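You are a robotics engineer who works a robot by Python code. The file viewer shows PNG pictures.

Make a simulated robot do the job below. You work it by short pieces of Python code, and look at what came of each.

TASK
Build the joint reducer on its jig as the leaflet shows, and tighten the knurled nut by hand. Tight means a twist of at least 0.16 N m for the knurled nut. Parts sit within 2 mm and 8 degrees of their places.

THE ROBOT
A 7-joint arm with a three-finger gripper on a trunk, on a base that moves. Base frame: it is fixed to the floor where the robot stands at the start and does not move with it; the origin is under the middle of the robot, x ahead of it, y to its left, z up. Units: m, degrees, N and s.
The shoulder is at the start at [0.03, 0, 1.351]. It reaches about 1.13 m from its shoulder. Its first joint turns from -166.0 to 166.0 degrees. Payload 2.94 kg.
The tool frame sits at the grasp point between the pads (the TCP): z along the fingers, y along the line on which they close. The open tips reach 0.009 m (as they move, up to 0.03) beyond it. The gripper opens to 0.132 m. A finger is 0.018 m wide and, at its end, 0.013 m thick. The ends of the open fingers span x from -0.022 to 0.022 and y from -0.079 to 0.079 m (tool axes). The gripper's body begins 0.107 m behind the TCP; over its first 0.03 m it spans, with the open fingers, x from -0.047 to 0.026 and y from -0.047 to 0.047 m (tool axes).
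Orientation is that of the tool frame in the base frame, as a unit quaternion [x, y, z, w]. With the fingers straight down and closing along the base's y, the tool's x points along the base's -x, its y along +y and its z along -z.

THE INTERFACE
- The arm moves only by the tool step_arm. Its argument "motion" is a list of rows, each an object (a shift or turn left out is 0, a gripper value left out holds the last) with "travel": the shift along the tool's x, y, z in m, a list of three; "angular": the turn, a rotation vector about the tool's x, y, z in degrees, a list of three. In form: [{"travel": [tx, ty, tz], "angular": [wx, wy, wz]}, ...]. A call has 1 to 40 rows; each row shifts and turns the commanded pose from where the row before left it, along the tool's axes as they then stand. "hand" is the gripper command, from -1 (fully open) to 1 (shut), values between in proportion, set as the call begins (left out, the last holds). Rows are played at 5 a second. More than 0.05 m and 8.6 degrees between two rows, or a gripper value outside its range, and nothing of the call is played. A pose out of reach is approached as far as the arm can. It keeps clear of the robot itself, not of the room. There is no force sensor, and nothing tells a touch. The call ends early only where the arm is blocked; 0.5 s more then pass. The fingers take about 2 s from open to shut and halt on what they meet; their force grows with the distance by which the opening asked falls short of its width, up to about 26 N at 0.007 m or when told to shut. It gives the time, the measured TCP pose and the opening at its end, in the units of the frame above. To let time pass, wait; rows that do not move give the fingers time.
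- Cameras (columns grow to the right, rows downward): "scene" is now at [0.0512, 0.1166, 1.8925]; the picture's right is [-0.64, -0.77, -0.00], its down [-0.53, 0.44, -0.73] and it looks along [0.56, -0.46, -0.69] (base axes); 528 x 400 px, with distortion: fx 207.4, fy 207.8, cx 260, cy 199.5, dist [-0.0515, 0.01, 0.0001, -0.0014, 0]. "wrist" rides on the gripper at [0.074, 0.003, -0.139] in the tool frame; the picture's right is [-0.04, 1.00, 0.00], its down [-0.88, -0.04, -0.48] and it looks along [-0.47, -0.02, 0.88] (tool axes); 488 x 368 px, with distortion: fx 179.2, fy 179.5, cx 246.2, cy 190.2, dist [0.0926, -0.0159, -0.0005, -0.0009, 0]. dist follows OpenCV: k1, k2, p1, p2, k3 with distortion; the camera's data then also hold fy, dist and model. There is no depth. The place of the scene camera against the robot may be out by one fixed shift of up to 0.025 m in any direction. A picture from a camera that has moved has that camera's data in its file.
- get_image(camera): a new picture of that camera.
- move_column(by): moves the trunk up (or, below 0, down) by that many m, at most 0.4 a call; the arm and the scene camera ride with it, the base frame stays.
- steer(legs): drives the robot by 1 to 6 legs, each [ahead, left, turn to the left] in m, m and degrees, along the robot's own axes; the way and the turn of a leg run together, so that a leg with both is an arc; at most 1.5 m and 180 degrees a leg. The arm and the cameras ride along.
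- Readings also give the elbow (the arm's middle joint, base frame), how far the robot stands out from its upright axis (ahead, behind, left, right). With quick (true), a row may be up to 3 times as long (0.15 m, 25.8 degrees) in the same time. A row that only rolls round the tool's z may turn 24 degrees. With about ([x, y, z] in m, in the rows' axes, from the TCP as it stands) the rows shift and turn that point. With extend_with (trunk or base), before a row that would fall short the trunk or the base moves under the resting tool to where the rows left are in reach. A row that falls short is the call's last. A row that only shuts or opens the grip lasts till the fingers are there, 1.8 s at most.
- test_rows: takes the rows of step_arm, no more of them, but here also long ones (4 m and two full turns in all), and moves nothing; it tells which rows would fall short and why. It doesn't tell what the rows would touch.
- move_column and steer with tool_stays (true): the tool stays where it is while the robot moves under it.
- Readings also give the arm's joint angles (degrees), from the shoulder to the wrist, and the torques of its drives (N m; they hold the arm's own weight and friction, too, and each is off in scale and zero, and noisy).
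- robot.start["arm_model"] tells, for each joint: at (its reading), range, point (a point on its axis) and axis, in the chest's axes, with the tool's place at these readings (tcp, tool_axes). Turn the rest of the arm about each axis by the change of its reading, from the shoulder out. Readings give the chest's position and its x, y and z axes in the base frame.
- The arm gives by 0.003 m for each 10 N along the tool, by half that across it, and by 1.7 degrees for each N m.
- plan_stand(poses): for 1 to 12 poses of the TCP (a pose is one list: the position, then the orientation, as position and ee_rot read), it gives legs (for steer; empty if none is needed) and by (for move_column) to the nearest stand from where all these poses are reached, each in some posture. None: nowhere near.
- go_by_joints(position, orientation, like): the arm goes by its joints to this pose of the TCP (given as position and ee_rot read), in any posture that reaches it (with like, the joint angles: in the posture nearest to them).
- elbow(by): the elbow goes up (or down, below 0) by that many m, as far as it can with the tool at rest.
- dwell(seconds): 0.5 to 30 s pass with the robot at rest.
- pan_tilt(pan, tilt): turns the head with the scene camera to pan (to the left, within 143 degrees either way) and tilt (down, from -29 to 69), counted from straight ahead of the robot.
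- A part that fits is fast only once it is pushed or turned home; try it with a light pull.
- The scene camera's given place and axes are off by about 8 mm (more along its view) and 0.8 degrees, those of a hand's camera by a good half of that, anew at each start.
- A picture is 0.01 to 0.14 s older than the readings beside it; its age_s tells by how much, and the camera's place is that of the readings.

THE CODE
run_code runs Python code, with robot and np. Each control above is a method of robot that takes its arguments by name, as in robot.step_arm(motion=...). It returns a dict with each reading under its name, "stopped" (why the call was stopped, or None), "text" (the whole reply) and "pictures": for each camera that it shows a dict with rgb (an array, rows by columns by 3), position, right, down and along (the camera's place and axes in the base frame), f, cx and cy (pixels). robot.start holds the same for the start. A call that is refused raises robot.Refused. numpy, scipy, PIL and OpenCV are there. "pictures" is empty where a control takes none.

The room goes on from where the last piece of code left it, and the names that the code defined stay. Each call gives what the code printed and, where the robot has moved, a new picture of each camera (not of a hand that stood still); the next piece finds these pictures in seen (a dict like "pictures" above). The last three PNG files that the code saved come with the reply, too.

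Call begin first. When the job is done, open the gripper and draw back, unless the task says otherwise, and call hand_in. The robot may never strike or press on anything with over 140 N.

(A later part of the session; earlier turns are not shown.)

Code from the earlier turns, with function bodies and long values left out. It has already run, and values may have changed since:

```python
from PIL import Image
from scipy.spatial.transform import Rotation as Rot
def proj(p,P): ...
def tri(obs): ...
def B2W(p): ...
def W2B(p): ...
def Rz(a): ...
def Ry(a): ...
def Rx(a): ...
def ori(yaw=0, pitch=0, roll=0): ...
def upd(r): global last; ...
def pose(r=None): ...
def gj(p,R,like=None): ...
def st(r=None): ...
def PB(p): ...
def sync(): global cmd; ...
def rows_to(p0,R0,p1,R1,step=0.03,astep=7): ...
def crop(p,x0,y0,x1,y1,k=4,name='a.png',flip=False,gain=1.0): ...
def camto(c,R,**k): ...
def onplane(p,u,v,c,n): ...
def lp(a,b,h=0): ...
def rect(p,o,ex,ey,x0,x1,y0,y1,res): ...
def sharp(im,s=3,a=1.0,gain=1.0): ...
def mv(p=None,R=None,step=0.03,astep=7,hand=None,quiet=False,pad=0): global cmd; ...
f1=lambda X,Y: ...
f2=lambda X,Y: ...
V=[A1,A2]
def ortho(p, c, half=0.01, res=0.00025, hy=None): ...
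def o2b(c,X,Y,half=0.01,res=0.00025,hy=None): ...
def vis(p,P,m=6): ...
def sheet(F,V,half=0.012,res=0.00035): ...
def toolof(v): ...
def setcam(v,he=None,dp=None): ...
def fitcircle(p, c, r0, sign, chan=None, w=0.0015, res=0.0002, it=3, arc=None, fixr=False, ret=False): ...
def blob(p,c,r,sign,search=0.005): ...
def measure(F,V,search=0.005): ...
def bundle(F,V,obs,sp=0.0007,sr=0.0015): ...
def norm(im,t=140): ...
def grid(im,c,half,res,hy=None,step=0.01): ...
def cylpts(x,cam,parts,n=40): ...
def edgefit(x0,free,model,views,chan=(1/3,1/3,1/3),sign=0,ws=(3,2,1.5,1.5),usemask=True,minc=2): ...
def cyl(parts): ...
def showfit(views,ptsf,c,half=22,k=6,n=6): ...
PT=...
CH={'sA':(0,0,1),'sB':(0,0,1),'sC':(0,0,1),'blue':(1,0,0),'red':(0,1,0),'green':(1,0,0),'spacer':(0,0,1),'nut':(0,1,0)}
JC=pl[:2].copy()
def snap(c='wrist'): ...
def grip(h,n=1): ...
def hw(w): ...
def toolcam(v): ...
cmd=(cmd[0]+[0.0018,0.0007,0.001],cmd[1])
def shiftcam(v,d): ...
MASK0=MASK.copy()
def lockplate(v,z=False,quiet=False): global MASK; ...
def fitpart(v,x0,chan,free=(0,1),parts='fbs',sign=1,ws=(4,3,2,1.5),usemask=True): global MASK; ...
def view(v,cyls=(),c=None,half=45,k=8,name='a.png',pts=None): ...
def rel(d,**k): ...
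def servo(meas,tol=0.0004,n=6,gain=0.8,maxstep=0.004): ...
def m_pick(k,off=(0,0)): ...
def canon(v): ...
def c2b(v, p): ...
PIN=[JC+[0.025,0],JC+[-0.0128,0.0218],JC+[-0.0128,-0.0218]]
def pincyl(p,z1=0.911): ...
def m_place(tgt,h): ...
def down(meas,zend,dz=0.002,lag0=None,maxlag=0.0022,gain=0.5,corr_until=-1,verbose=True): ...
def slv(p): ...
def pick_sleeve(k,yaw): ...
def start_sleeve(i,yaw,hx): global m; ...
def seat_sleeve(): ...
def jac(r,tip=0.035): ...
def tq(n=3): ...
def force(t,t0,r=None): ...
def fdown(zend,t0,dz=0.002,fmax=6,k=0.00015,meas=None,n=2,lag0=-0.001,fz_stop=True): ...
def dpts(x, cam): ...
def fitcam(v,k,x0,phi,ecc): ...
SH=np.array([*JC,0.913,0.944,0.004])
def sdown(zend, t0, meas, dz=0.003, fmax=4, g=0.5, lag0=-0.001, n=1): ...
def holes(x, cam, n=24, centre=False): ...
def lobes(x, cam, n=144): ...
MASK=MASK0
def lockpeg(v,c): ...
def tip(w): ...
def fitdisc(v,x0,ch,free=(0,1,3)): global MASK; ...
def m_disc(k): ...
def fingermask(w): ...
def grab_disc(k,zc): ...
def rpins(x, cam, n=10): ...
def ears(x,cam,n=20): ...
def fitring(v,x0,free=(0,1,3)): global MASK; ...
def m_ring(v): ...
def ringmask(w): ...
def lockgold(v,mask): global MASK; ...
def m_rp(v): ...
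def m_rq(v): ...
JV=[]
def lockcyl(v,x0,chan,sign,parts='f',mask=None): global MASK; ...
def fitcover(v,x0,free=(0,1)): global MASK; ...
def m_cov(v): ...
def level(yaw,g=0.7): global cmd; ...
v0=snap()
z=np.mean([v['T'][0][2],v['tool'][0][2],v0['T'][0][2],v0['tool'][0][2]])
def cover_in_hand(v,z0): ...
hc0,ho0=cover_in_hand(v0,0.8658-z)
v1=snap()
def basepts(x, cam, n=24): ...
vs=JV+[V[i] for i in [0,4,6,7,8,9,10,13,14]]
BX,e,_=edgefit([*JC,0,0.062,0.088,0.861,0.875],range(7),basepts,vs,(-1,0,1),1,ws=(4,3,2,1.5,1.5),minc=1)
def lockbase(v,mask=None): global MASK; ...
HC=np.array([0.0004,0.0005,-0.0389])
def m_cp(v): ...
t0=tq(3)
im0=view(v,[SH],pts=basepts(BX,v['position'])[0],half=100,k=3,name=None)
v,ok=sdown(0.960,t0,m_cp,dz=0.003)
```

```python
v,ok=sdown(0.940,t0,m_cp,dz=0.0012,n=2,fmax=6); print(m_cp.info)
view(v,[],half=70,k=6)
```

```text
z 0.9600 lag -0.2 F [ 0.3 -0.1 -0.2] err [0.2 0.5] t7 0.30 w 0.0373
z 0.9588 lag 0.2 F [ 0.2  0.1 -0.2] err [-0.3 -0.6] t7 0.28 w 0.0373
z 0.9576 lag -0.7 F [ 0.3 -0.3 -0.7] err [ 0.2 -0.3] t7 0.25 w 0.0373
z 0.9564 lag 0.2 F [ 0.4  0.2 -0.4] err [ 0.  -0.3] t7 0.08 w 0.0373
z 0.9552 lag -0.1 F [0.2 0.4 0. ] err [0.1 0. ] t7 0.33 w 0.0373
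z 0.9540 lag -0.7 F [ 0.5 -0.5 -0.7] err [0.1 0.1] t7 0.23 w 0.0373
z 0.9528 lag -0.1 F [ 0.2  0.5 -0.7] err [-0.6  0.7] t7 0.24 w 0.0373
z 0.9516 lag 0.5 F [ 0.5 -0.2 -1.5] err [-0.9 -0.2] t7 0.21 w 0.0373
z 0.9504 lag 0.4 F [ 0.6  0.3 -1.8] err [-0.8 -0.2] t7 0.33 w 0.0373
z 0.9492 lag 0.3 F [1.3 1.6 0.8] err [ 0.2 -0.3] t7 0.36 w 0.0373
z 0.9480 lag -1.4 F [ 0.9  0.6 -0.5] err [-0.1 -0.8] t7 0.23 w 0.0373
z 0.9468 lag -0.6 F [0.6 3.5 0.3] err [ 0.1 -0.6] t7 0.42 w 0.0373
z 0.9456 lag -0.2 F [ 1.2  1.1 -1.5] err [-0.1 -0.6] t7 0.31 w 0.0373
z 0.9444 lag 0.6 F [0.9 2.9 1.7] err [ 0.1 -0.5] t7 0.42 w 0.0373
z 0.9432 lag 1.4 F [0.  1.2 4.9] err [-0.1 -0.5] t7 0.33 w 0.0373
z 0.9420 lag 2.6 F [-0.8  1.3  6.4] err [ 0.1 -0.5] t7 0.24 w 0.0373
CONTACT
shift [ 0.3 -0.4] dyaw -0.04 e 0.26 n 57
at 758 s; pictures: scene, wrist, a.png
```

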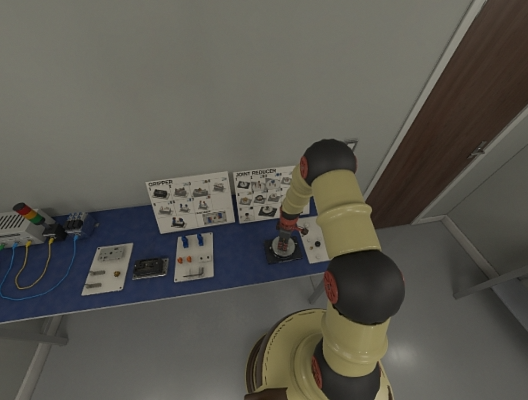

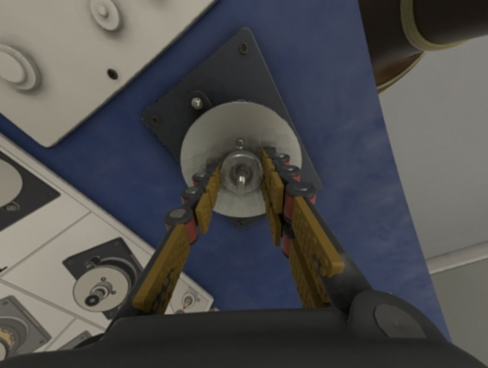

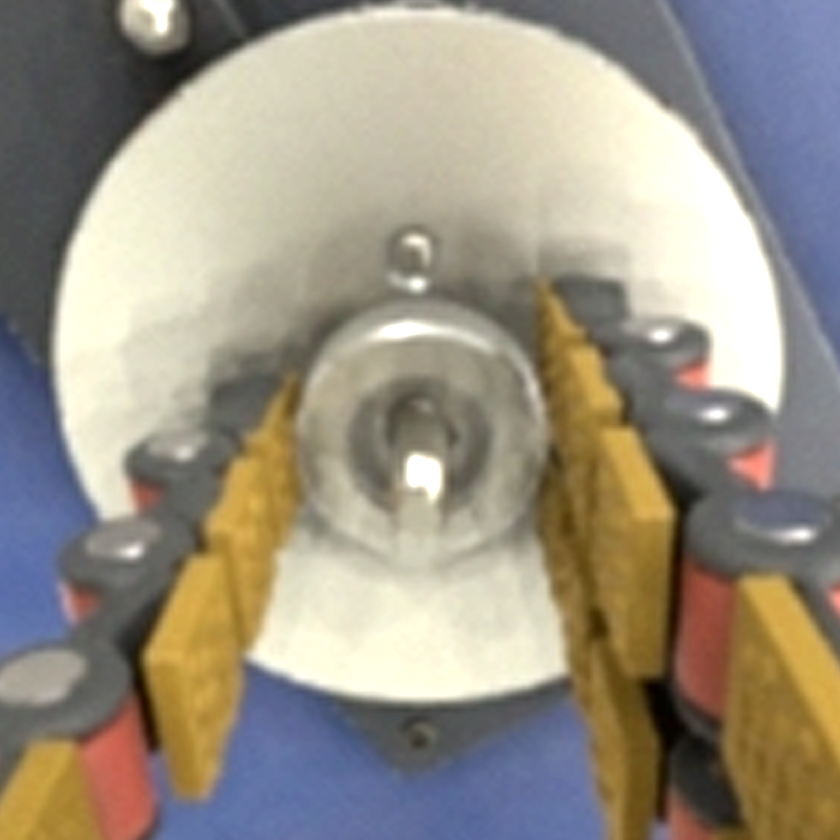

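```python
rel([0,0.0003,0.0015],quiet=True)
grip(hw(0.048),2); HELD=None
mv([*cmd[0][:2],0.955],step=0.005); mv([*cmd[0][:2],1.0],step=0.015,pad=1)
grip(-1)
JV=[]
for p,yaw in [([0.411,-0.61,0.99],90),([0.42,-0.625,0.99],0),([0.37,-0.625,0.99],0),([0.411,-0.65,0.99],-90)]:
    mv(p,ori(yaw),astep=8,pad=1); v=snap(); lockbase(v); print(v['info']); JV.append(v)
cj,e,_=edgefit([*JC,0.905,0.9097,0.0583],[0,1,3],lambda x,c:cylpts(x,c,'f',120),JV,(1,0,0),-1);print(cj,cj[:2]-JC,e)
hj=np.array([*JC,0.910,0.9226,0.019])
Image.fromarray(np.hstack([view(v,[cj,hj],c=[*JC,0.91],half=58,k=3,name=None) for v in JV])).save('a.png')
mv([0.42,-0.85,0.97],ori(0),astep=8,pad=1); v=snap()
for k in ['green','spacer','nut']: print(k,PT[k],fitpart(v,PT[k],CH[k]))
Image.fromarray(grid(norm(ortho(v,[0.41,-0.85,0.876],0.1,0.0002,0.06),170),[0.41,-0.85,0.876],0.1,0.0002,0.06)).save('b.png')
```

```text
t 760.4 p [ 0.4104 -0.6232  0.9538] rv [60.19  0.1   0.05] w 0.0479 q [3.5, 27.1, 38.4, 95.0, -0.2, 19.2, -63.2] stop None
t 761.7 p [ 0.4136 -0.6259  0.9996] rv [60.19  0.1   0.05] w 0.0479 q [3.6, 22.4, 36.6, 97.4, -0.2, 23.3, -63.4] stop None
t 764.4 p [ 0.413  -0.6115  0.9885] rv [90.05 -0.3   0.2 ] w 0.1321 q [2.1, 23.6, 37.1, 96.6, 0.6, 22.6, -92.4] stop None
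shift [ 0.1 -1.2] dyaw -0.06 e 0.30 n 91
t 767.2 p [ 0.4227 -0.6254  0.9883] rv [-0.3  0.   0. ] w 0.1321 q [3.6, 24.2, 36.8, 95.4, 0.1, 23.3, -3.1] stop None
shift [-0.9 -1. ] dyaw 0.16 e 0.30 n 86
t 768.4 p [ 0.3713 -0.626   0.9872] rv [-0.06  0.    0.  ] w 0.1321 q [4.0, 19.6, 39.6, 101.8, 0.1, 18.7, -3.9] stop None
shift [ 1.1 -0.4] dyaw 0.21 e 0.40 n 82
t 771.2 p [ 0.4138 -0.6525  0.9881] rv [-90.27  -0.04  -0.32] w 0.1321 q [6.5, 24.3, 37.5, 95.5, 0.0, 22.7, 84.0] stop None
shift [-0.5  0.9] dyaw 0.05 e 0.29 n 88
[ 0.4112 -0.6256  0.905   0.9107  0.0583] [ 0.0002 -0.0002] 0.2031600413465917
t 774.2 p [ 0.4214 -0.8524  0.9682] rv [-0.06  0.05  0.46] w 0.1321 q [26.9, 32.8, 34.7, 85.2, 0.9, 27.2, -27.5] stop None
green [ 0.4131 -0.9122  0.8666  0.8734  0.0105] (array([ 0.4131, -0.9124,  0.8666,  0.8734,  0.0105]), 0.18336008199426174, 52)
spacer [ 0.3897 -0.7748  0.8716  0.8815  0.0071] (array([ 0.3895, -0.7755,  0.8716,  0.8815,  0.0071]), 0.11986821987148397, 52)
nut [ 0.4085 -0.8165  0.8682  0.8779  0.0147] (array([ 0.4084, -0.8169,  0.8682,  0.8779,  0.0147]), 0.10616429143751357, 52)
at 774 s; pictures: scene, wrist, a.png, b.png
```

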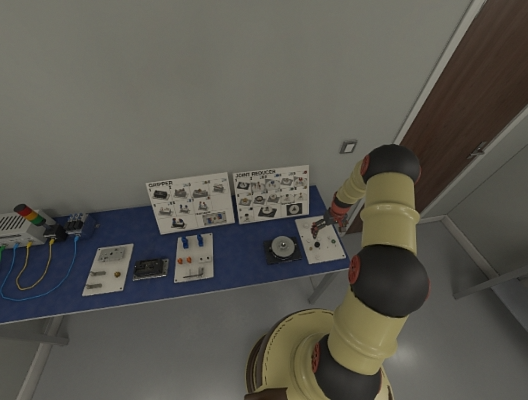

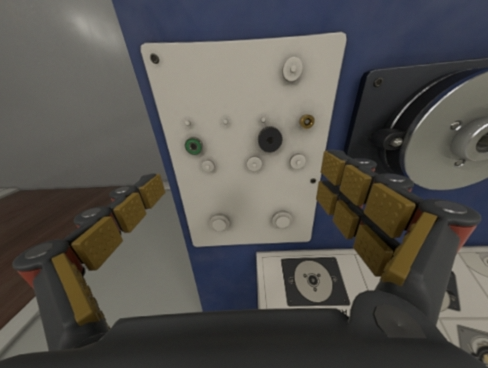

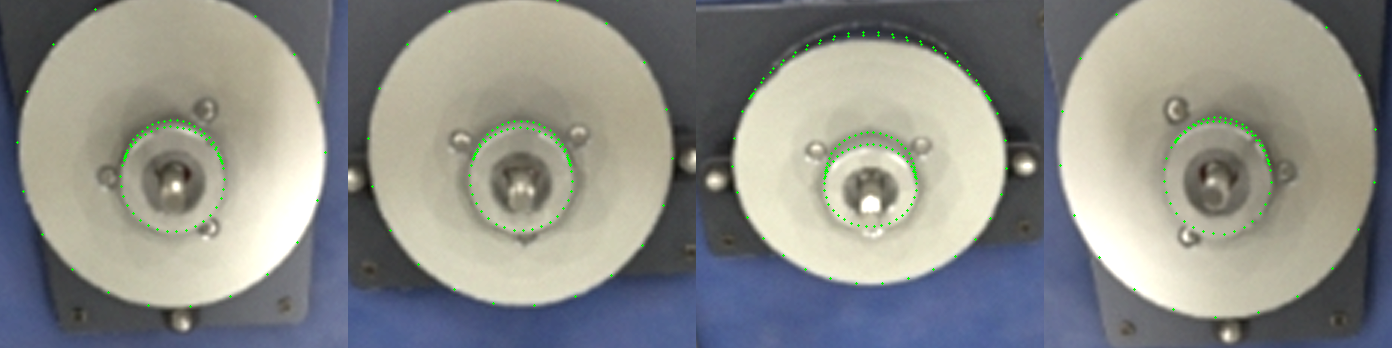

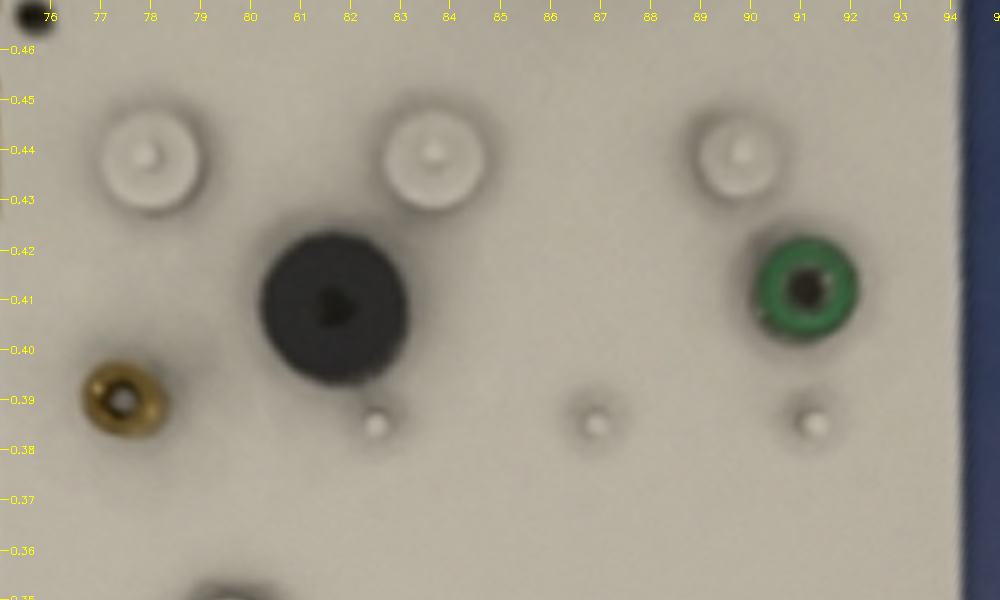

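```python
PT['green'][:2]=[0.4131,-0.9123]
grip(hw(0.029))
mv([*PT['green'][:2],0.95],ori(-90),astep=8); mv([*PT['green'][:2],0.93],ori(-165),astep=8); mv([*PT['green'][:2],0.912],step=0.01,pad=1)
level(-165)
m=m_pick('green',(0,0.0006)); v,d=servo(m,tol=0.0006,gain=0.7)
im0=view(v,[m.x],name=None,half=40)
mv([*cmd[0][:2],0.907],step=0.003,pad=1); t0=tq(2); v,d=servo(m,tol=0.0006,gain=0.7)
Image.fromarray(np.hstack([im0,view(v,[m.x],name=None,half=40)])).save('a.png')
```

```text
t 779.6 p [ 0.4148 -0.9155  0.9456] rv [-89.95   0.21  -0.27] w 0.0293 q [32.3, 37.5, 33.7, 80.3, 0.0, 28.5, 57.9] stop None
t 782.0 p [ 0.4148 -0.9128  0.9276] rv [-164.91    0.01   -0.46] w 0.0293 q [32.4, 39.5, 34.2, 79.0, 0.7, 27.4, 132.3] stop None
t 782.9 p [ 0.4143 -0.9121  0.9085] rv [-164.79    0.01   -0.46] w 0.0293 q [32.4, 41.4, 34.6, 77.8, 0.7, 26.2, 132.0] stop None
t 783.7 p [ 0.4136 -0.9135  0.908 ] rv [-165.25   -0.34   -0.01] w 0.0293 q [32.2, 41.3, 34.6, 77.9, -0.3, 26.0, 133.6] stop None
 err mm [-1.74  1.58] T [ 0.4141 -0.9145  0.9102] cmd [ 0.4131 -0.9123  0.912 ]
 err mm [-0.72  0.17] T [ 0.4143 -0.9115  0.9095] cmd [ 0.4119 -0.9112  0.912 ]
 err mm [ 0.78 -0.09] T [ 0.4125 -0.9124  0.9077] cmd [ 0.4114 -0.9111  0.912 ]
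 err mm [ 0.55 -0.05] T [ 0.4127 -0.9125  0.9079] cmd [ 0.4119 -0.9111  0.912 ]
t 786.0 p [ 0.4136 -0.9127  0.9045] rv [-165.25   -0.34   -0.01] w 0.0293 q [32.2, 41.7, 34.9, 77.7, -0.3, 25.6, 133.6] stop None
 err mm [-0.02  0.44] T [ 0.4135 -0.9136  0.9043] cmd [ 0.4119 -0.9111  0.907 ]
at 787 s; pictures: scene, wrist, a.png
```

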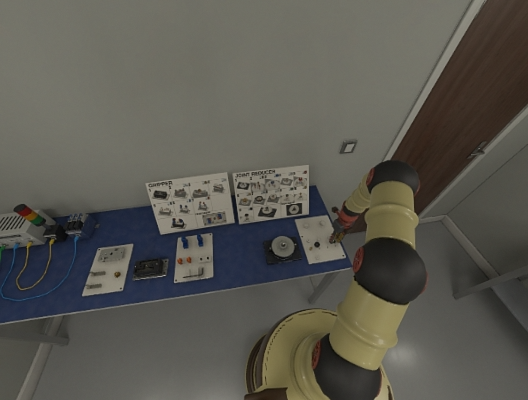

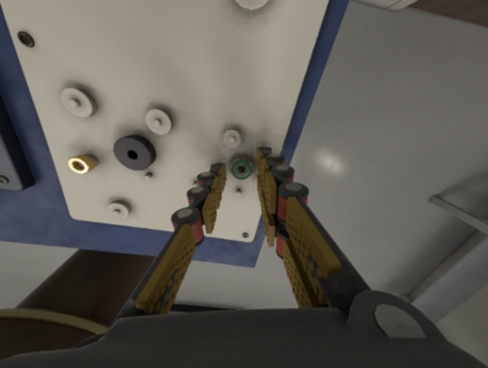

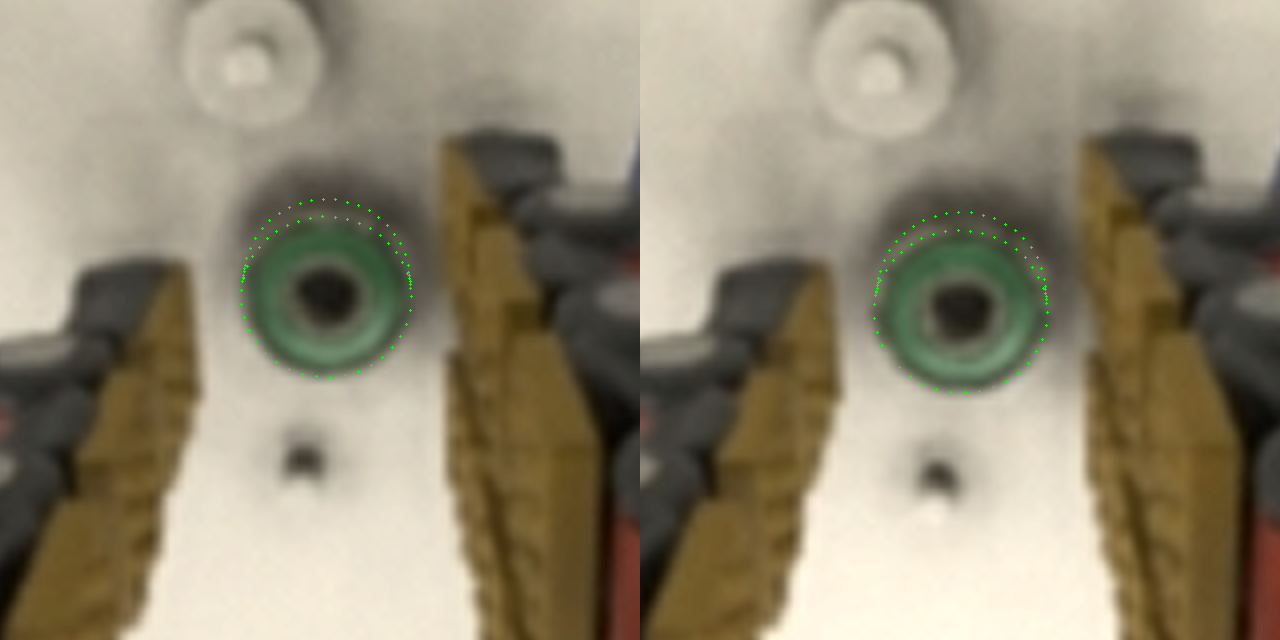

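```python
def zread(v): return (v['T'][0][2]+v['tool'][0][2])/2
mv([*cmd[0][:2],0.904],pad=1,quiet=True); v=snap(); lag=zread(v)-cmd[0][2]; print(lag)
mv([*cmd[0][:2],0.8992-(lag-0.0026)/2],pad=1)
v,d=servo(m,tol=0.0006,gain=0.7); zs=[zread(v)]
print(grip(hw(0.014),3)); upd(robot.dwell(seconds=0.5)); v0=snap(); zs+=[zread(v0)]; z=np.mean(zs); print(zs,force(tq(2),t0))
rel([0,0,0.02],step=0.01,pad=1)
vc=canon(snap())
hx,e,n=fitpart(vc,[0,0.001,0.8670-z,0.8736-z,0.0106],(1,0,0),parts='fb',ws=(2,1.5,1.5));print(hx,e,n)
print(fitcircle(vc,[*hx[:2],0.8742-z],0.0092,-1,chan=(-1,1,0),w=0.0012),fitcircle(vc,[*hx[:2],0.8742-z],0.0055,1,chan=(-1,1,0),w=0.0012))
Image.fromarray(np.hstack([view(v0,name=None,half=40),view(vc,[hx],name=None,half=40)])).save('a.png')
```

```text
-0.0021430522421694853
t 788.1 p [ 0.4129 -0.9117  0.8993] rv [-165.25   -0.34   -0.01] w 0.0293 q [32.1, 42.3, 34.9, 77.3, -0.3, 25.3, 133.7] stop None
 err mm [-1.18  0.05] T [ 0.414  -0.9127  0.8997] cmd [ 0.4119 -0.9111  0.9016]
 err mm [0.38 0.94] T [ 0.4136 -0.9135  0.8987] cmd [ 0.4111 -0.9111  0.9016]
 err mm [ 0.55 -0.54] T [ 0.4127 -0.9128  0.8993] cmd [ 0.4114 -0.9104  0.9016]
 err mm [-0.33 -0.99] T [ 0.4142 -0.9106  0.8979] cmd [ 0.4117 -0.9108  0.9016]
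 err mm [0.47 0.03] T [ 0.4116 -0.9117  0.8986] cmd [ 0.4115 -0.9115  0.9016]
0.0213
[np.float64(0.898711928572017), np.float64(0.8986358522637896)] [0.3077 0.4673 0.3174]
t 794.0 p [ 0.4132 -0.9131  0.9173] rv [-165.48    0.11    0.  ] w 0.0213 q [32.3, 39.9, 34.9, 78.9, 0.2, 25.9, 133.1] stop None
[-0.0002  0.0011 -0.0317 -0.0251  0.0106] 0.26070392477358795 16
(array([-0.0003,  0.0005, -0.0245]), np.float64(0.009267251877685777), np.float64(0.00018217743553281592)) (array([-0.0007,  0.0007, -0.0245]), np.float64(0.0056638689144701765), np.float64(0.000172710414059302))
at 794 s; pictures: scene, wrist, a.png
```

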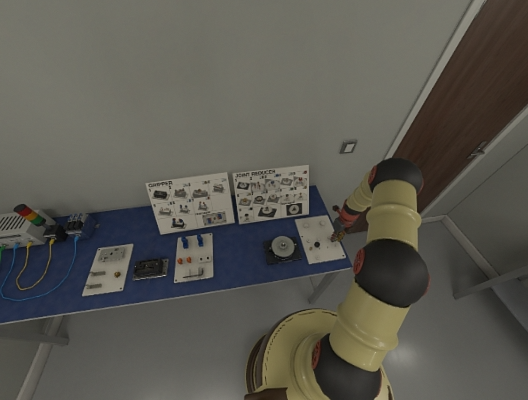

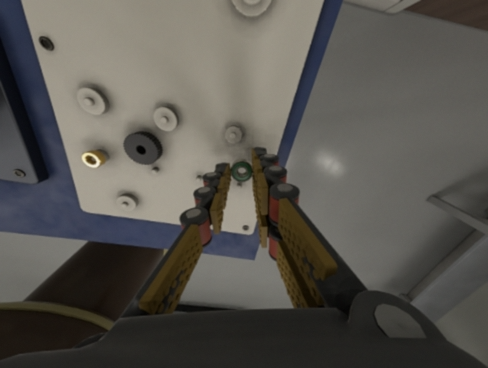

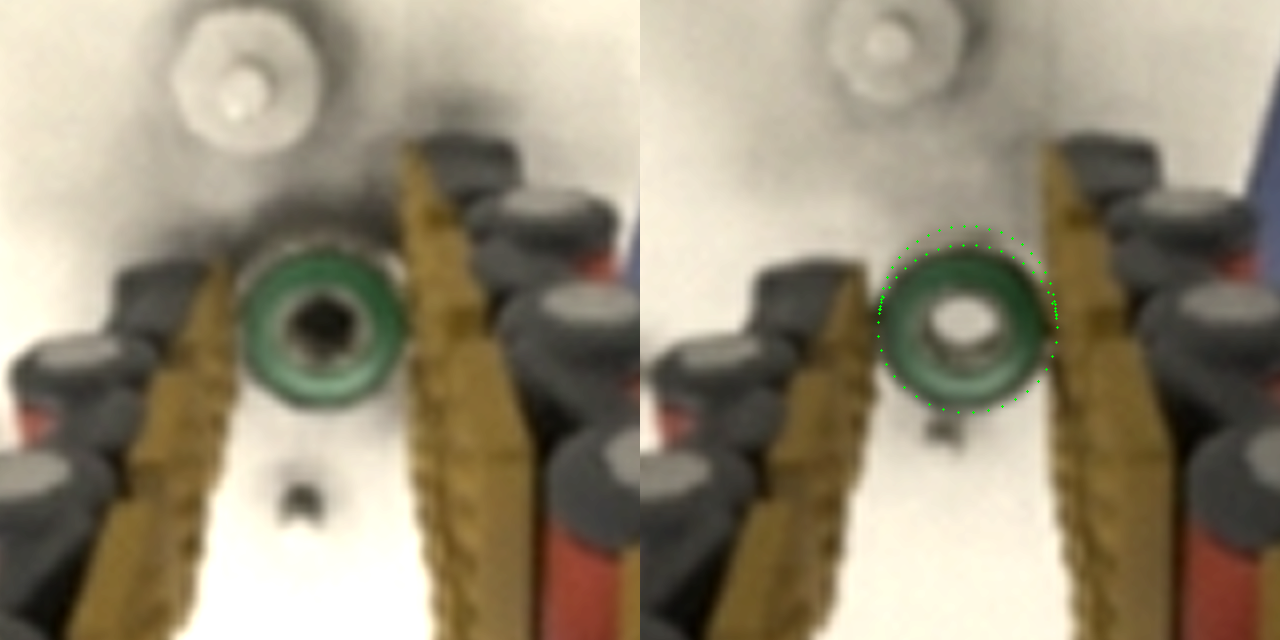

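```python
HG=np.array([-0.0002,0.0007,-0.0322])
def m_top(H):
    def m(v):
        m.info=lockcyl(v,cj,(1,0,0),-1); return JC+[0.0001,-0.0001]-c2b(v,H)[:2]
    return m
mv([*cmd[0][:2],1.0]); mv([0.41,-0.78,1.0],ori(-90),astep=8); mv([*JC,1.0],ori(0),astep=8); mv([*JC,0.986],step=0.01,pad=1); level(0)
m=m_top(HG); v,d=servo(m,tol=0.0005,gain=0.7); print(m.info)
t0=tq(3)
im0=view(v,[SH],half=40,name=None)
v,ok=sdown(0.972,t0,m,dz=0.0015,n=2,fmax=4)
Image.fromarray(np.hstack([im0,view(v,[SH],half=40,name=None)])).save('a.png')
```

```text
t 795.0 p [ 0.4133 -0.9121  0.9962] rv [-165.48    0.11    0.  ] w 0.0213 q [32.3, 31.9, 33.1, 83.3, 0.2, 31.3, 133.1] stop None
t 797.6 p [ 0.4115 -0.7804  0.9967] rv [-90.18  -0.09  -0.07] w 0.0213 q [20.2, 25.4, 36.9, 91.6, -0.2, 25.9, 70.3] stop None
t 801.0 p [ 0.4127 -0.6264  0.9942] rv [-0.17  0.09 -0.24] w 0.0213 q [3.6, 22.6, 38.8, 95.3, -0.5, 23.2, -2.8] stop None
t 802.1 p [ 0.4127 -0.6271  0.9813] rv [-0.06 -0.15 -0.33] w 0.0213 q [3.5, 23.8, 39.5, 94.8, -0.8, 21.6, -2.5] stop None
t 802.8 p [ 0.413  -0.6267  0.981 ] rv [-0.17 -0.1   0.13] w 0.0213 q [3.7, 23.8, 39.5, 94.8, 0.5, 21.6, -3.8] stop None
 err mm [-1.65 -0.05] T [ 0.413  -0.6261  0.9807] cmd [ 0.4111 -0.6254  0.986 ]
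 err mm [-0.7   0.08] T [ 0.412  -0.6263  0.9821] cmd [ 0.4099 -0.6254  0.986 ]
 err mm [-0.55  0.33] T [ 0.4119 -0.6266  0.9825] cmd [ 0.4094 -0.6254  0.986 ]
 err mm [0.65 0.35] T [ 0.4106 -0.6266  0.9822] cmd [ 0.4091 -0.6251  0.986 ]
 err mm [0.5  0.34] T [ 0.4108 -0.6266  0.982 ] cmd [ 0.4095 -0.6249  0.986 ]
 err mm [-1.02  0.34] T [ 0.4123 -0.6266  0.9818] cmd [ 0.4099 -0.6247  0.986 ]
(array([ 0.0866, -1.3733,  0.    ]), 0.10534005852821934, 49)
z 0.9860 lag -2.6 F [-0.2 -0.1 -0.1] err [-0.9  0.5] t7 0.24 w 0.0213
z 0.9845 lag -2.7 F [-0.6 -0.   0.1] err [-0.3 -0.3] t7 0.35 w 0.0213
z 0.9830 lag -3.4 F [-0.3  0.4  0.3] err [-0.  -0.2] t7 0.32 w 0.0213
z 0.9815 lag -2.6 F [-0.3  0.7 -0.4] err [ 0.1 -0.1] t7 0.35 w 0.0213
z 0.9800 lag -2.7 F [0.1 0.3 0.5] err [ 0.1 -0.2] t7 0.30 w 0.0213
z 0.9785 lag -2.6 F [-0.1  1.2  0.7] err [ 0.3 -0.2] t7 0.35 w 0.0213
z 0.9770 lag -3.1 F [-2.3  0.8 -0.1] err [-0.1 -0.3] t7 0.25 w 0.0213
z 0.9755 lag -3.7 F [-0.7  0.6 -0.4] err [ 0.1 -0.2] t7 0.21 w 0.0213
z 0.9740 lag -4.0 F [-0.4  0.5 -0.4] err [ 0.2 -0.3] t7 0.31 w 0.0213
z 0.9725 lag -2.8 F [-2.3  0.9  1. ] err [ 0.  -0.4] t7 0.29 w 0.0213
z 0.9720 lag -2.6 F [-2.8  2.8  1.4] err [ 0.1 -0.2] t7 0.34 w 0.0213
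at 824 s; pictures: scene, wrist, a.png
```

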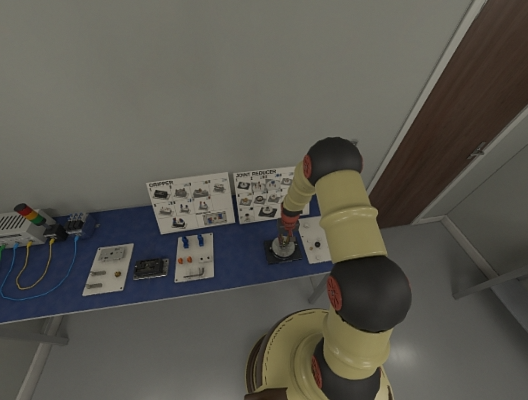

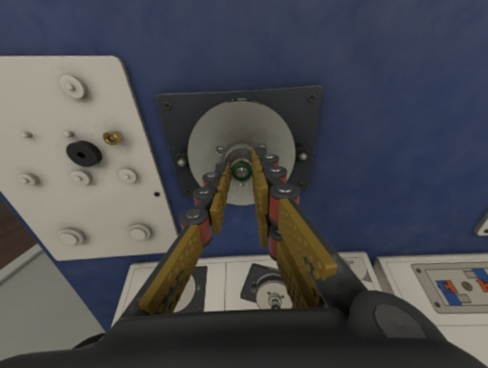

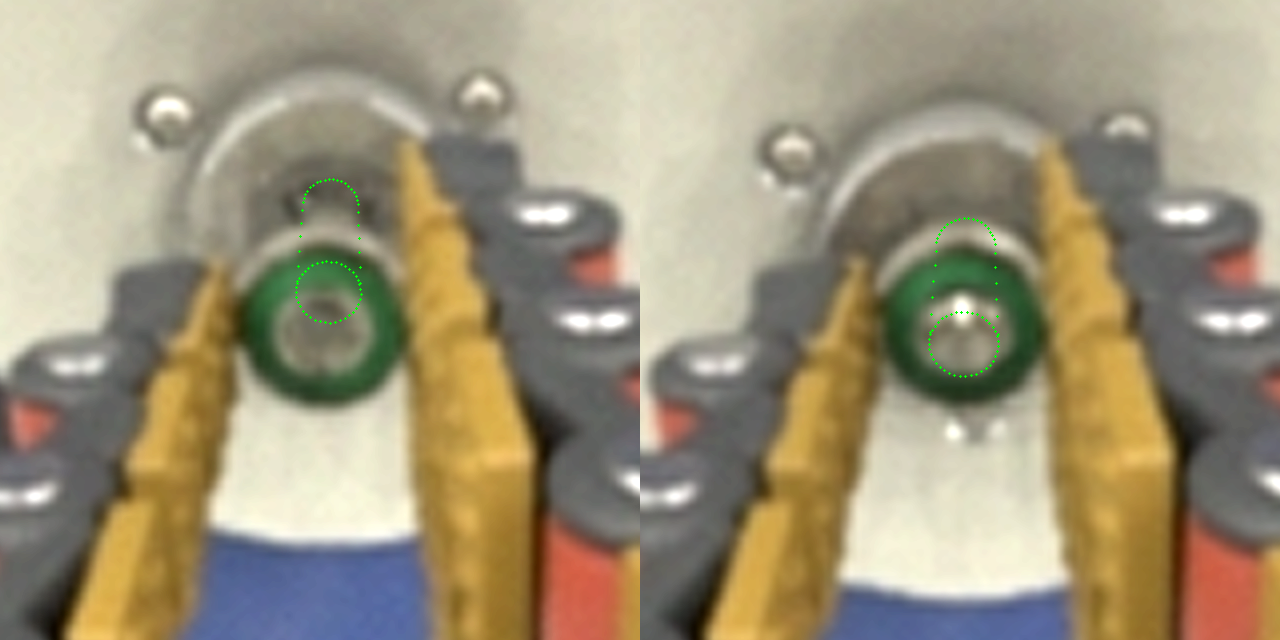

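```python
cmd=(cmd[0]+[0.001,-0.001,-0.0037],cmd[1])
v,ok=fdown(0.958,t0,dz=0.002,fmax=6,meas=m,n=2,lag0=0)
if ok: v,ok=fdown(0.949,t0,dz=0.001,fmax=7,meas=m,n=2,lag0=0)
view(v,[SH],half=40)
```

```text
z 0.9683 lag 0.1 F [-2.6  3.2  1.4] err [ 0.1 -0.2] t7 0.34 w 0.0213
z 0.9663 lag -0.7 F [-0.6  1.  -0.6] err [ 0.1 -0.3] t7 0.27 w 0.0213
z 0.9643 lag -0.1 F [-0.   0.8 -0.1] err [ 0.1 -0.2] t7 0.35 w 0.0213
z 0.9623 lag -1.1 F [-0.   0.3  0.2] err [ 0.2 -0.2] t7 0.31 w 0.0213
z 0.9603 lag -0.6 F [ 0.2 -0.2 -0.3] err [ 0.3 -0.2] t7 0.29 w 0.0213
z 0.9583 lag -0.8 F [ 0.3  1.  -1.2] err [ 0.3 -0.2] t7 0.33 w 0.0213
end z 0.9580 lag -0.4 F [ 0.4  0.1 -0.3]
z 0.9580 lag -0.4 F [ 0.3 -0.1  0.4] err [ 0.3 -0.2] t7 0.24 w 0.0213
z 0.9570 lag -1.4 F [ 0.3  0.9 -0.1] err [ 0.3 -0.1] t7 0.28 w 0.0213
z 0.9560 lag -0.6 F [0.2 0.1 0.2] err [ 0.3 -0.2] t7 0.35 w 0.0213
z 0.9550 lag -0.2 F [0.3 0.4 0.4] err [ 0.4 -0.2] t7 0.31 w 0.0213
z 0.9540 lag 0.9 F [-0.1 -0.1  3.9] err [ 0.4 -0.2] t7 0.31 w 0.0213
z 0.9530 lag 1.9 F [-1.1  0.3  6.8] err [ 0.4 -0.2] t7 0.25 w 0.0213
z 0.9520 lag 2.9 F [-1.6  0.   8.9] err [ 0.4 -0.2] t7 0.25 w 0.0213
CONTACT
at 844 s; pictures: scene, wrist, a.png
```

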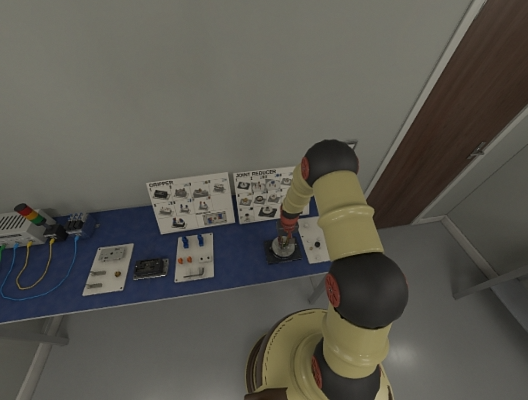

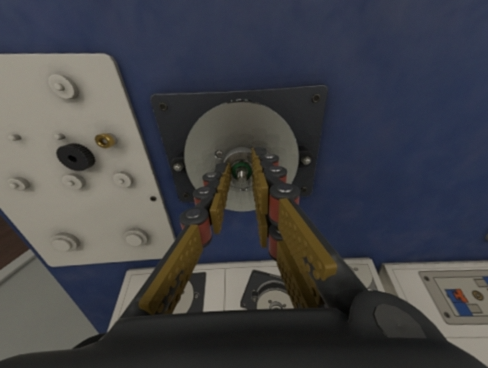

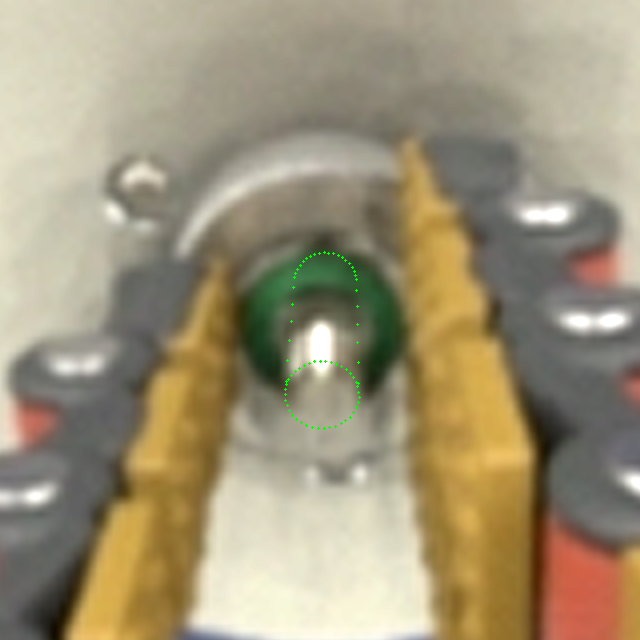

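```python
rel([0,0,0.0027],quiet=True)
grip(hw(0.030),2); upd(robot.dwell(seconds=0.5)); va=snap(); lockcyl(va,cj,(1,0,0),-1)
mv([*cmd[0][:2],0.99],step=0.01)
grip(hw(0.08))
def look_top(ps=[([0.411,-0.645,0.99],80,0),([0.39,-0.625,0.99],0,0),([0.411,-0.605,0.99],-80,0)]):
    out=[]
    for p,yaw,pit in ps:
        mv(p,ori(yaw,pit),astep=8,pad=1); v=snap(); print(lockcyl(v,cj,(1,0,0),-1)); out.append(v)
    return out
JV=look_top()
xg,e,_=edgefit([*JC,0.92,0.926,0.0092],[0,1,3,4],cyl('fn'),JV,(-1,1,0),-1,usemask=False,minc=1);print(xg,xg[:2]-JC,e)
xg0,e,_=edgefit([*PT['green'][:2],0.87,0.874,0.0092],[0,1,3,4],cyl('fn'),[V[i] for i in (1,2,3,5,11,12,14,15,16,17,19)],(-1,1,0),-1,minc=1);print(xg0,e)
Image.fromarray(np.hstack([view(v,[],c=[*JC,0.925],half=28,k=6,name=None) for v in [va]+JV])).save('a.png')
```

```text
t 847.5 p [ 0.4107 -0.6267  0.9896] rv [-0.29  0.    0.  ] w 0.0299 q [3.8, 22.8, 39.3, 95.4, 0.1, 22.3, -3.5] stop None
t 851.3 p [ 0.4133 -0.6458  0.9884] rv [80.12  0.13  0.22] w 0.0793 q [5.9, 23.1, 39.3, 94.7, -0.1, 23.0, -85.6] stop None
(array([ 0.2151, -0.3167,  0.    ]), 0.09806440632379107, 47)
t 853.6 p [ 0.3897 -0.6244  0.9889] rv [-0.29  0.01  0.11] w 0.0793 q [3.9, 20.5, 40.9, 97.9, 0.7, 20.5, -4.1] stop None
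(array([-0.2036, -0.8145,  0.    ]), 0.08725931367519132, 47)
t 856.6 p [ 0.4126 -0.6059  0.9896] rv [-80.12  -0.    -0.16] w 0.0793 q [1.4, 22.5, 39.7, 94.9, 0.1, 22.7, 78.9] stop None
(array([ 0.0148, -0.7833,  0.    ]), 0.09626268918618164, 50)
[ 0.411  -0.6256  0.92    0.9286  0.0094] [-0.0001 -0.0002] 0.0969202740279261
[ 0.413  -0.9125  0.87    0.873   0.0094] 0.19966235266520224
at 857 s; pictures: scene, wrist, a.png
```

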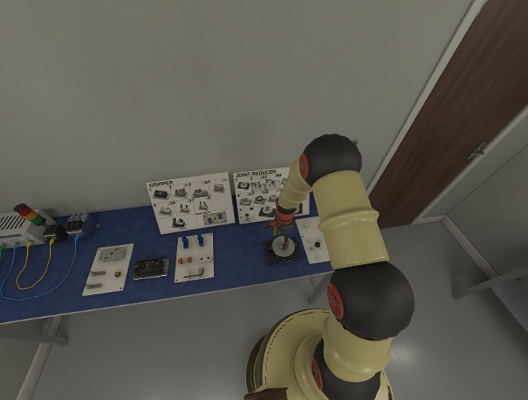

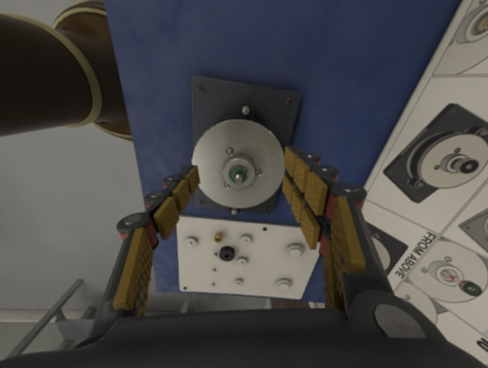

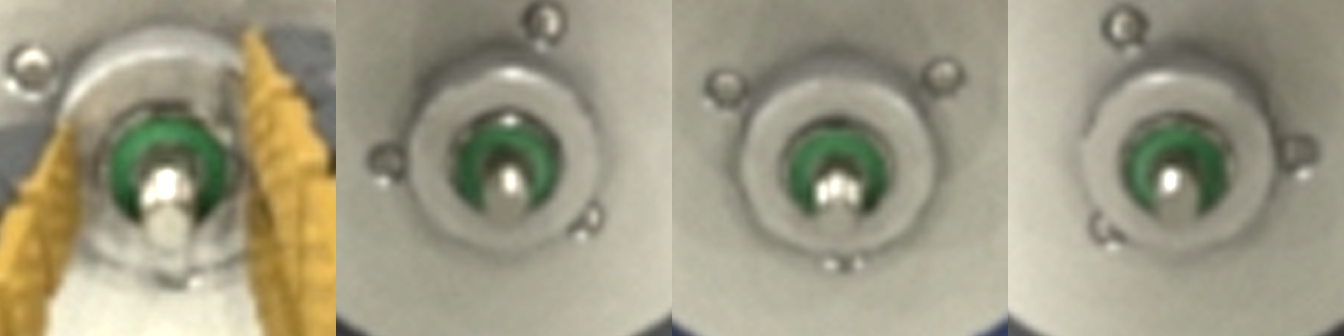

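```python
def touch(z0,zmin,fmax,dz=0.001,n=2):
    mv([*cmd[0][:2],z0],step=0.004,pad=1,quiet=True); t0=tq(3); out=[]
    z=z0
    while z>zmin:
        z-=dz; mv([*cmd[0][:2],z],quiet=True,pad=1); F=force(tq(n),t0); v=snap(); out.append((z,zread(v),F[2])); print('cmd %.4f read %.4f %.4f F'%(z,v['T'][0][2],v['tool'][0][2]),F.round(1))
        if F[2]>fmax: break
    return out
grip(hw(0.028)); mv([*JC,0.99],ori(0),astep=8)
m=m_top(np.array([0,0.0003,-0.029])); v,d=servo(m,tol=0.0008,gain=0.7)
o=touch(0.959,0.949,6)
mv([*cmd[0][:2],0.968],step=0.005); v,d=servo(m,tol=0.0006,gain=0.7)
grip(hw(0.012),2)
o=touch(0.962,0.946,20)
mv([*cmd[0][:2],0.965],step=0.004)
```

```text
t 860.7 p [ 0.4127 -0.6256  0.9907] rv [-0.06  0.09 -0.24] w 0.028 q [3.6, 23.1, 39.8, 94.5, -0.3, 22.5, -3.0] stop None
 err mm [-1.16  0.65] T [ 0.4125 -0.6264  0.9902] cmd [ 0.4111 -0.6254  0.99  ]
 err mm [-0.56 -0.04] T [ 0.4119 -0.6256  0.99  ] cmd [ 0.4103 -0.6249  0.99  ]
cmd 0.9580 read 0.9570 0.9568 F [ 0.1  0.3 -0.5]
cmd 0.9570 read 0.9573 0.9559 F [-0.1  0.   0.8]
cmd 0.9560 read 0.9554 0.9552 F [-0.  -0.1 -0.6]
cmd 0.9550 read 0.9562 0.9556 F [0.2 0.4 0.8]
cmd 0.9540 read 0.9561 0.9555 F [-0.4  1.   4.4]
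cmd 0.9530 read 0.9560 0.9555 F [-1.   0.4  7.3]
t 875.3 p [ 0.4113 -0.6264  0.9675] rv [-0.17  0.21 -0.14] w 0.028 q [3.6, 25.3, 40.8, 93.3, -0.4, 20.4, -2.8] stop None
 err mm [0.94 0.99] T [ 0.4103 -0.6267  0.9674] cmd [ 0.4103 -0.6249  0.968 ]
 err mm [-0.48 -0.41] T [ 0.4118 -0.6253  0.9664] cmd [ 0.4109 -0.6242  0.968 ]
 err mm [0.2  0.22] T [ 0.4111 -0.6259  0.9683] cmd [ 0.4106 -0.6245  0.968 ]
cmd 0.9610 read 0.9608 0.9597 F [-0.4  0.2  0.7]
cmd 0.9600 read 0.9605 0.9591 F [-0.1 -0.3  0.7]
cmd 0.9590 read 0.9573 0.9588 F [ 0.   0.1 -0.3]
cmd 0.9580 read 0.9571 0.9564 F [-0.3  0.3  2. ]
cmd 0.9570 read 0.9579 0.9558 F [-0.5  0.2  0.5]
cmd 0.9560 read 0.9578 0.9573 F [-0.9 -0.5  3.3]
cmd 0.9550 read 0.9568 0.9572 F [-1.7 -1.   6.8]
cmd 0.9540 read 0.9568 0.9572 F [-2.2  0.3  8.5]
cmd 0.9530 read 0.9568 0.9572 F [-2.3 -0.2  9.3]
cmd 0.9520 read 0.9567 0.9572 F [-3.4 -1.6 11.4]
cmd 0.9510 read 0.9563 0.9571 F [-4.1 -0.1 16.4]
cmd 0.9500 read 0.9559 0.9571 F [-4.5 -1.6 16.3]
OFF 0.00820116377039409 0.3664907253665408 time: 898.9
position: [0.2633, -0.7002, 0.9571]
ee_rot: [0.113, 0.994, 0.002, -0.002]
grip_width: 0.0116
joint angles: [3.6, 27.2, 41.0, 91.8, 0.5, 20.2, -3.7]
joint torques: [1.29, -20.85, -14.66, -5.9, -0.01, -1.34, 0.36]
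elbow: [0.0886, -0.6505, 1.6026]
joints allow a turn about the tool's z of: [170.0, -160.0]
trunk travel left (down, up): [-0.421, 0.119]
robot x, y, heading: [-0.246, -0.5538, -12.7]
stands out: [0.59, 0.29, 0.274, 0.272]
chest position: [-0.2503, -0.5535, 1.3567]
chest axes: [[0.976, -0.2177, -0.0022], [0.2177, 0.976, -0.0005], [0.0022, 0.0, 1.0]]
head pan, tilt: [-9.9, 50.1]
Traceback (most recent call last):
  File "code89", line 14, in <module>
    o=touch(0.962,0.946,20)
  File "code89", line 6, in touch
    z-=dz; mv([*cmd[0][:2],z],quiet=True,pad=1); F=force(tq(n),t0); v=snap(); out.append((z,zread(v),F[2])); print('cmd %.4f read %.4f %.4f F'%(z,v['T'][0][2],v['tool'][0][2]),F.round(1))
           ~~^^^^^^^^^^^^^^^^^^^^^^^^^^^^^^^^^^
  File "code11", line 17, in mv
    if e>0.008 or ea>3: print('OFF',e,ea,r['text']); raise RuntimeError('off')
                                                     ^^^^^^^^^^^^^^^^^^^^^^^^^
RuntimeError: off
at 899 s; pictures: scene, wrist
```

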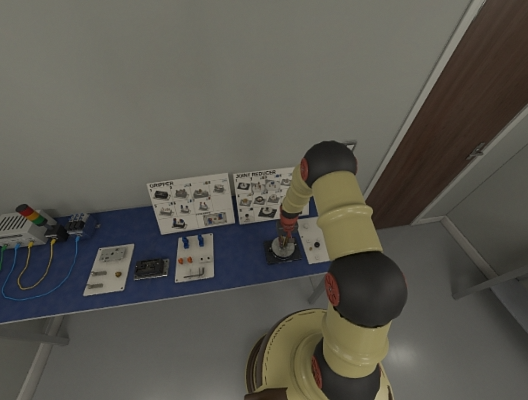

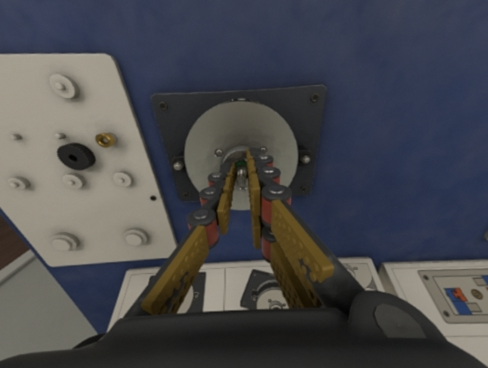

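```python
mv([*cmd[0][:2],0.965],step=0.004); grip(hw(0.024)); mv([*cmd[0][:2],1.0],step=0.01)
vs=[V[i] for i in (0,1,2,3,4,6,8,11,12,15,16,17,18)]
Image.fromarray(showfit(vs[:12],lambda v:None,[*PT['spacer'][:2],0.876],half=16,k=7)).save('b.png')
mv([*PT['spacer'][:2],1.0],ori(-90),astep=8); mv([*PT['spacer'][:2],0.922],step=0.015,pad=1); level(-90)
m=m_pick('spacer',(0,0.0008)); v,d=servo(m,tol=0.0006,gain=0.7)
view(v,[m.x,PT['nut']],half=45)
```

```text
t 900.2 p [ 0.4125 -0.6242  0.9646] rv [-0.29  0.01  0.11] w 0.012 q [3.5, 25.7, 40.9, 92.9, 0.2, 20.1, -3.3] stop None
t 902.1 p [ 0.4122 -0.6232  1.0001] rv [-0.29  0.01  0.11] w 0.0241 q [3.5, 22.0, 39.7, 95.1, 0.1, 23.0, -3.2] stop None
t 905.8 p [ 0.3909 -0.7748  0.9993] rv [-90.11   0.21  -0.27] w 0.0241 q [20.6, 23.1, 39.1, 93.5, 0.4, 24.3, 69.5] stop None
t 907.7 p [ 0.392  -0.7743  0.9218] rv [-90.11   0.14  -0.18] w 0.0241 q [20.5, 31.6, 41.7, 88.3, 0.6, 18.3, 69.3] stop None
t 908.9 p [ 0.3916 -0.7742  0.9215] rv [-90.11   0.14  -0.18] w 0.0241 q [20.5, 31.6, 41.8, 88.4, 0.6, 18.2, 69.3] stop None
 err mm [-2.6  -0.71] T [ 0.3916 -0.7739  0.9209] cmd [ 0.3897 -0.7748  0.922 ]
 err mm [-0.99 -0.25] T [ 0.3906 -0.7755  0.9215] cmd [ 0.3879 -0.7753  0.922 ]
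 err mm [0.07 0.63] T [ 0.3871 -0.7766  0.9223] cmd [ 0.3872 -0.7755  0.922 ]
 err mm [-0.14  0.38] T [ 0.3875 -0.7761  0.9226] cmd [ 0.3872 -0.775   0.922 ]
at 911 s; pictures: scene, wrist, b.png, a.png
```

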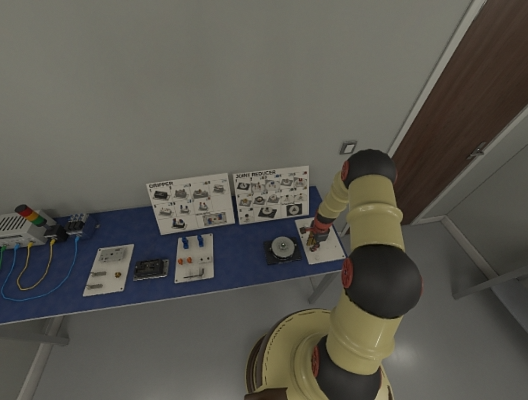

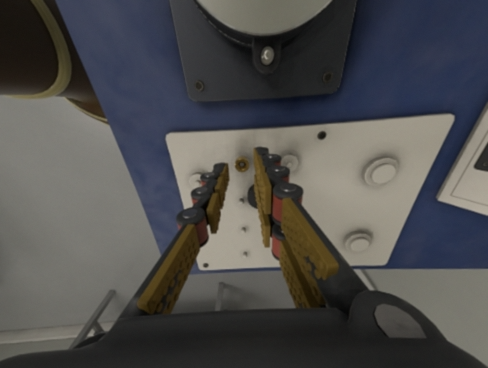

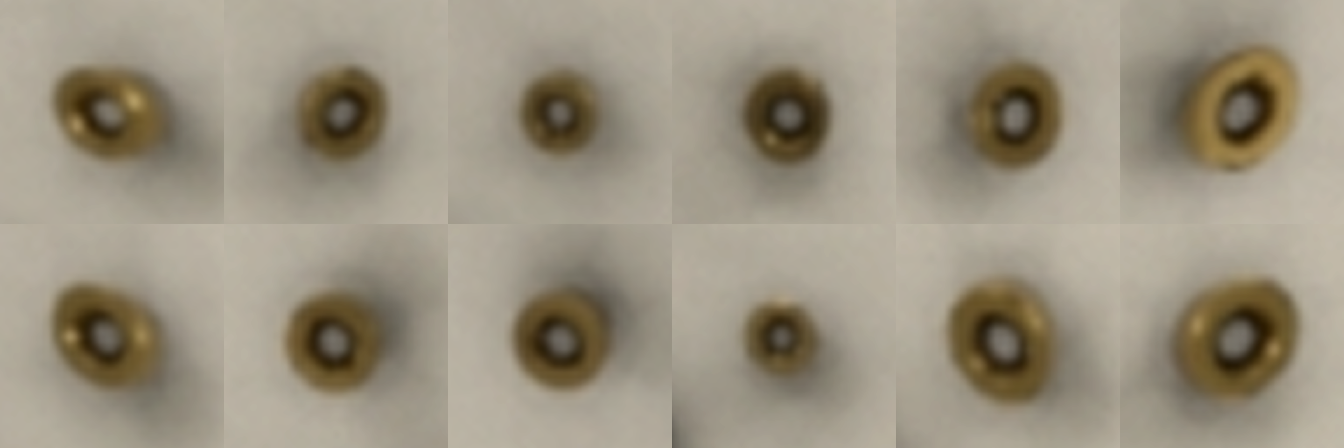

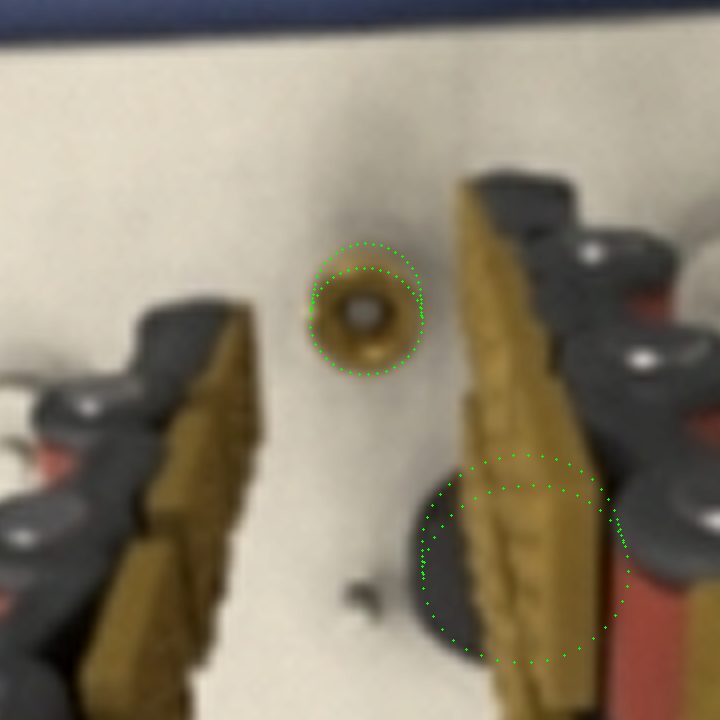

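```python
mv([*cmd[0][:2],0.912],step=0.004,pad=1); t0=tq(2); v,d=servo(m,tol=0.0006,gain=0.7)
v,ok=fdown(0.9045,t0,dz=0.0025,fmax=3,meas=m,n=1,lag0=0); assert ok
v,d=servo(m,tol=0.0006,gain=0.7); zs=[zread(v)]
print(grip(hw(0.008),3)); upd(robot.dwell(seconds=0.5)); v0=snap(); zs+=[zread(v0)]; z=np.mean(zs); print(zs,force(tq(2),t0))
rel([0,0,0.012],step=0.003); rel([0,0,0.02],step=0.01,pad=1)
vc=canon(snap())
hx,e,n=fitpart(vc,[0,0.001,0.8725-z,0.8808-z,0.0072],(0,0,1),parts='fb',ws=(2,1.5,1.5));print(hx,e,n)
Image.fromarray(np.hstack([view(v0,name=None,half=40),view(vc,[hx],name=None,half=40)])).save('a.png')
```

```text
t 911.7 p [ 0.3883 -0.7747  0.9111] rv [-90.11   0.21  -0.27] w 0.0241 q [20.7, 32.5, 42.2, 87.9, 0.6, 17.4, 69.2] stop None
 err mm [ 0.03 -0.34] T [ 0.3889 -0.7747  0.9122] cmd [ 0.3872 -0.775   0.912 ]
z 0.9120 lag -0.4 F [-0.1 -0.6  0.9] err [ 0.  -0.3] t7 0.38 w 0.0241
z 0.9095 lag 0.4 F [ 0.1 -0.2 -0.3] err [-0.3 -0.7] t7 0.35 w 0.0241
z 0.9070 lag 0.2 F [0.2 0.5 0.1] err [ 0.6 -0.8] t7 0.39 w 0.0241
end z 0.9045 lag -0.0 F [ 0.3  0.4 -0.8]
 err mm [ 0.39 -0.04] T [ 0.389  -0.7765  0.9045] cmd [ 0.3872 -0.775   0.9045]
0.014
[np.float64(0.9044717477836759), np.float64(0.9047855774635287)] [0.4041 1.1935 2.2992]
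t 920.5 p [ 0.3871 -0.7738  0.9153] rv [-90.27   0.11   0.23] w 0.014 q [20.7, 31.7, 42.3, 88.5, 1.0, 17.1, 68.8] stop None
t 921.5 p [ 0.3886 -0.7748  0.9371] rv [-90.27   0.27   0.21] w 0.014 q [20.7, 29.3, 41.7, 90.0, 0.9, 18.5, 68.8] stop None
[-0.0005  0.0012 -0.0321 -0.0238  0.0072] 0.20938239010140244 21
at 922 s; pictures: scene, wrist, a.png
```

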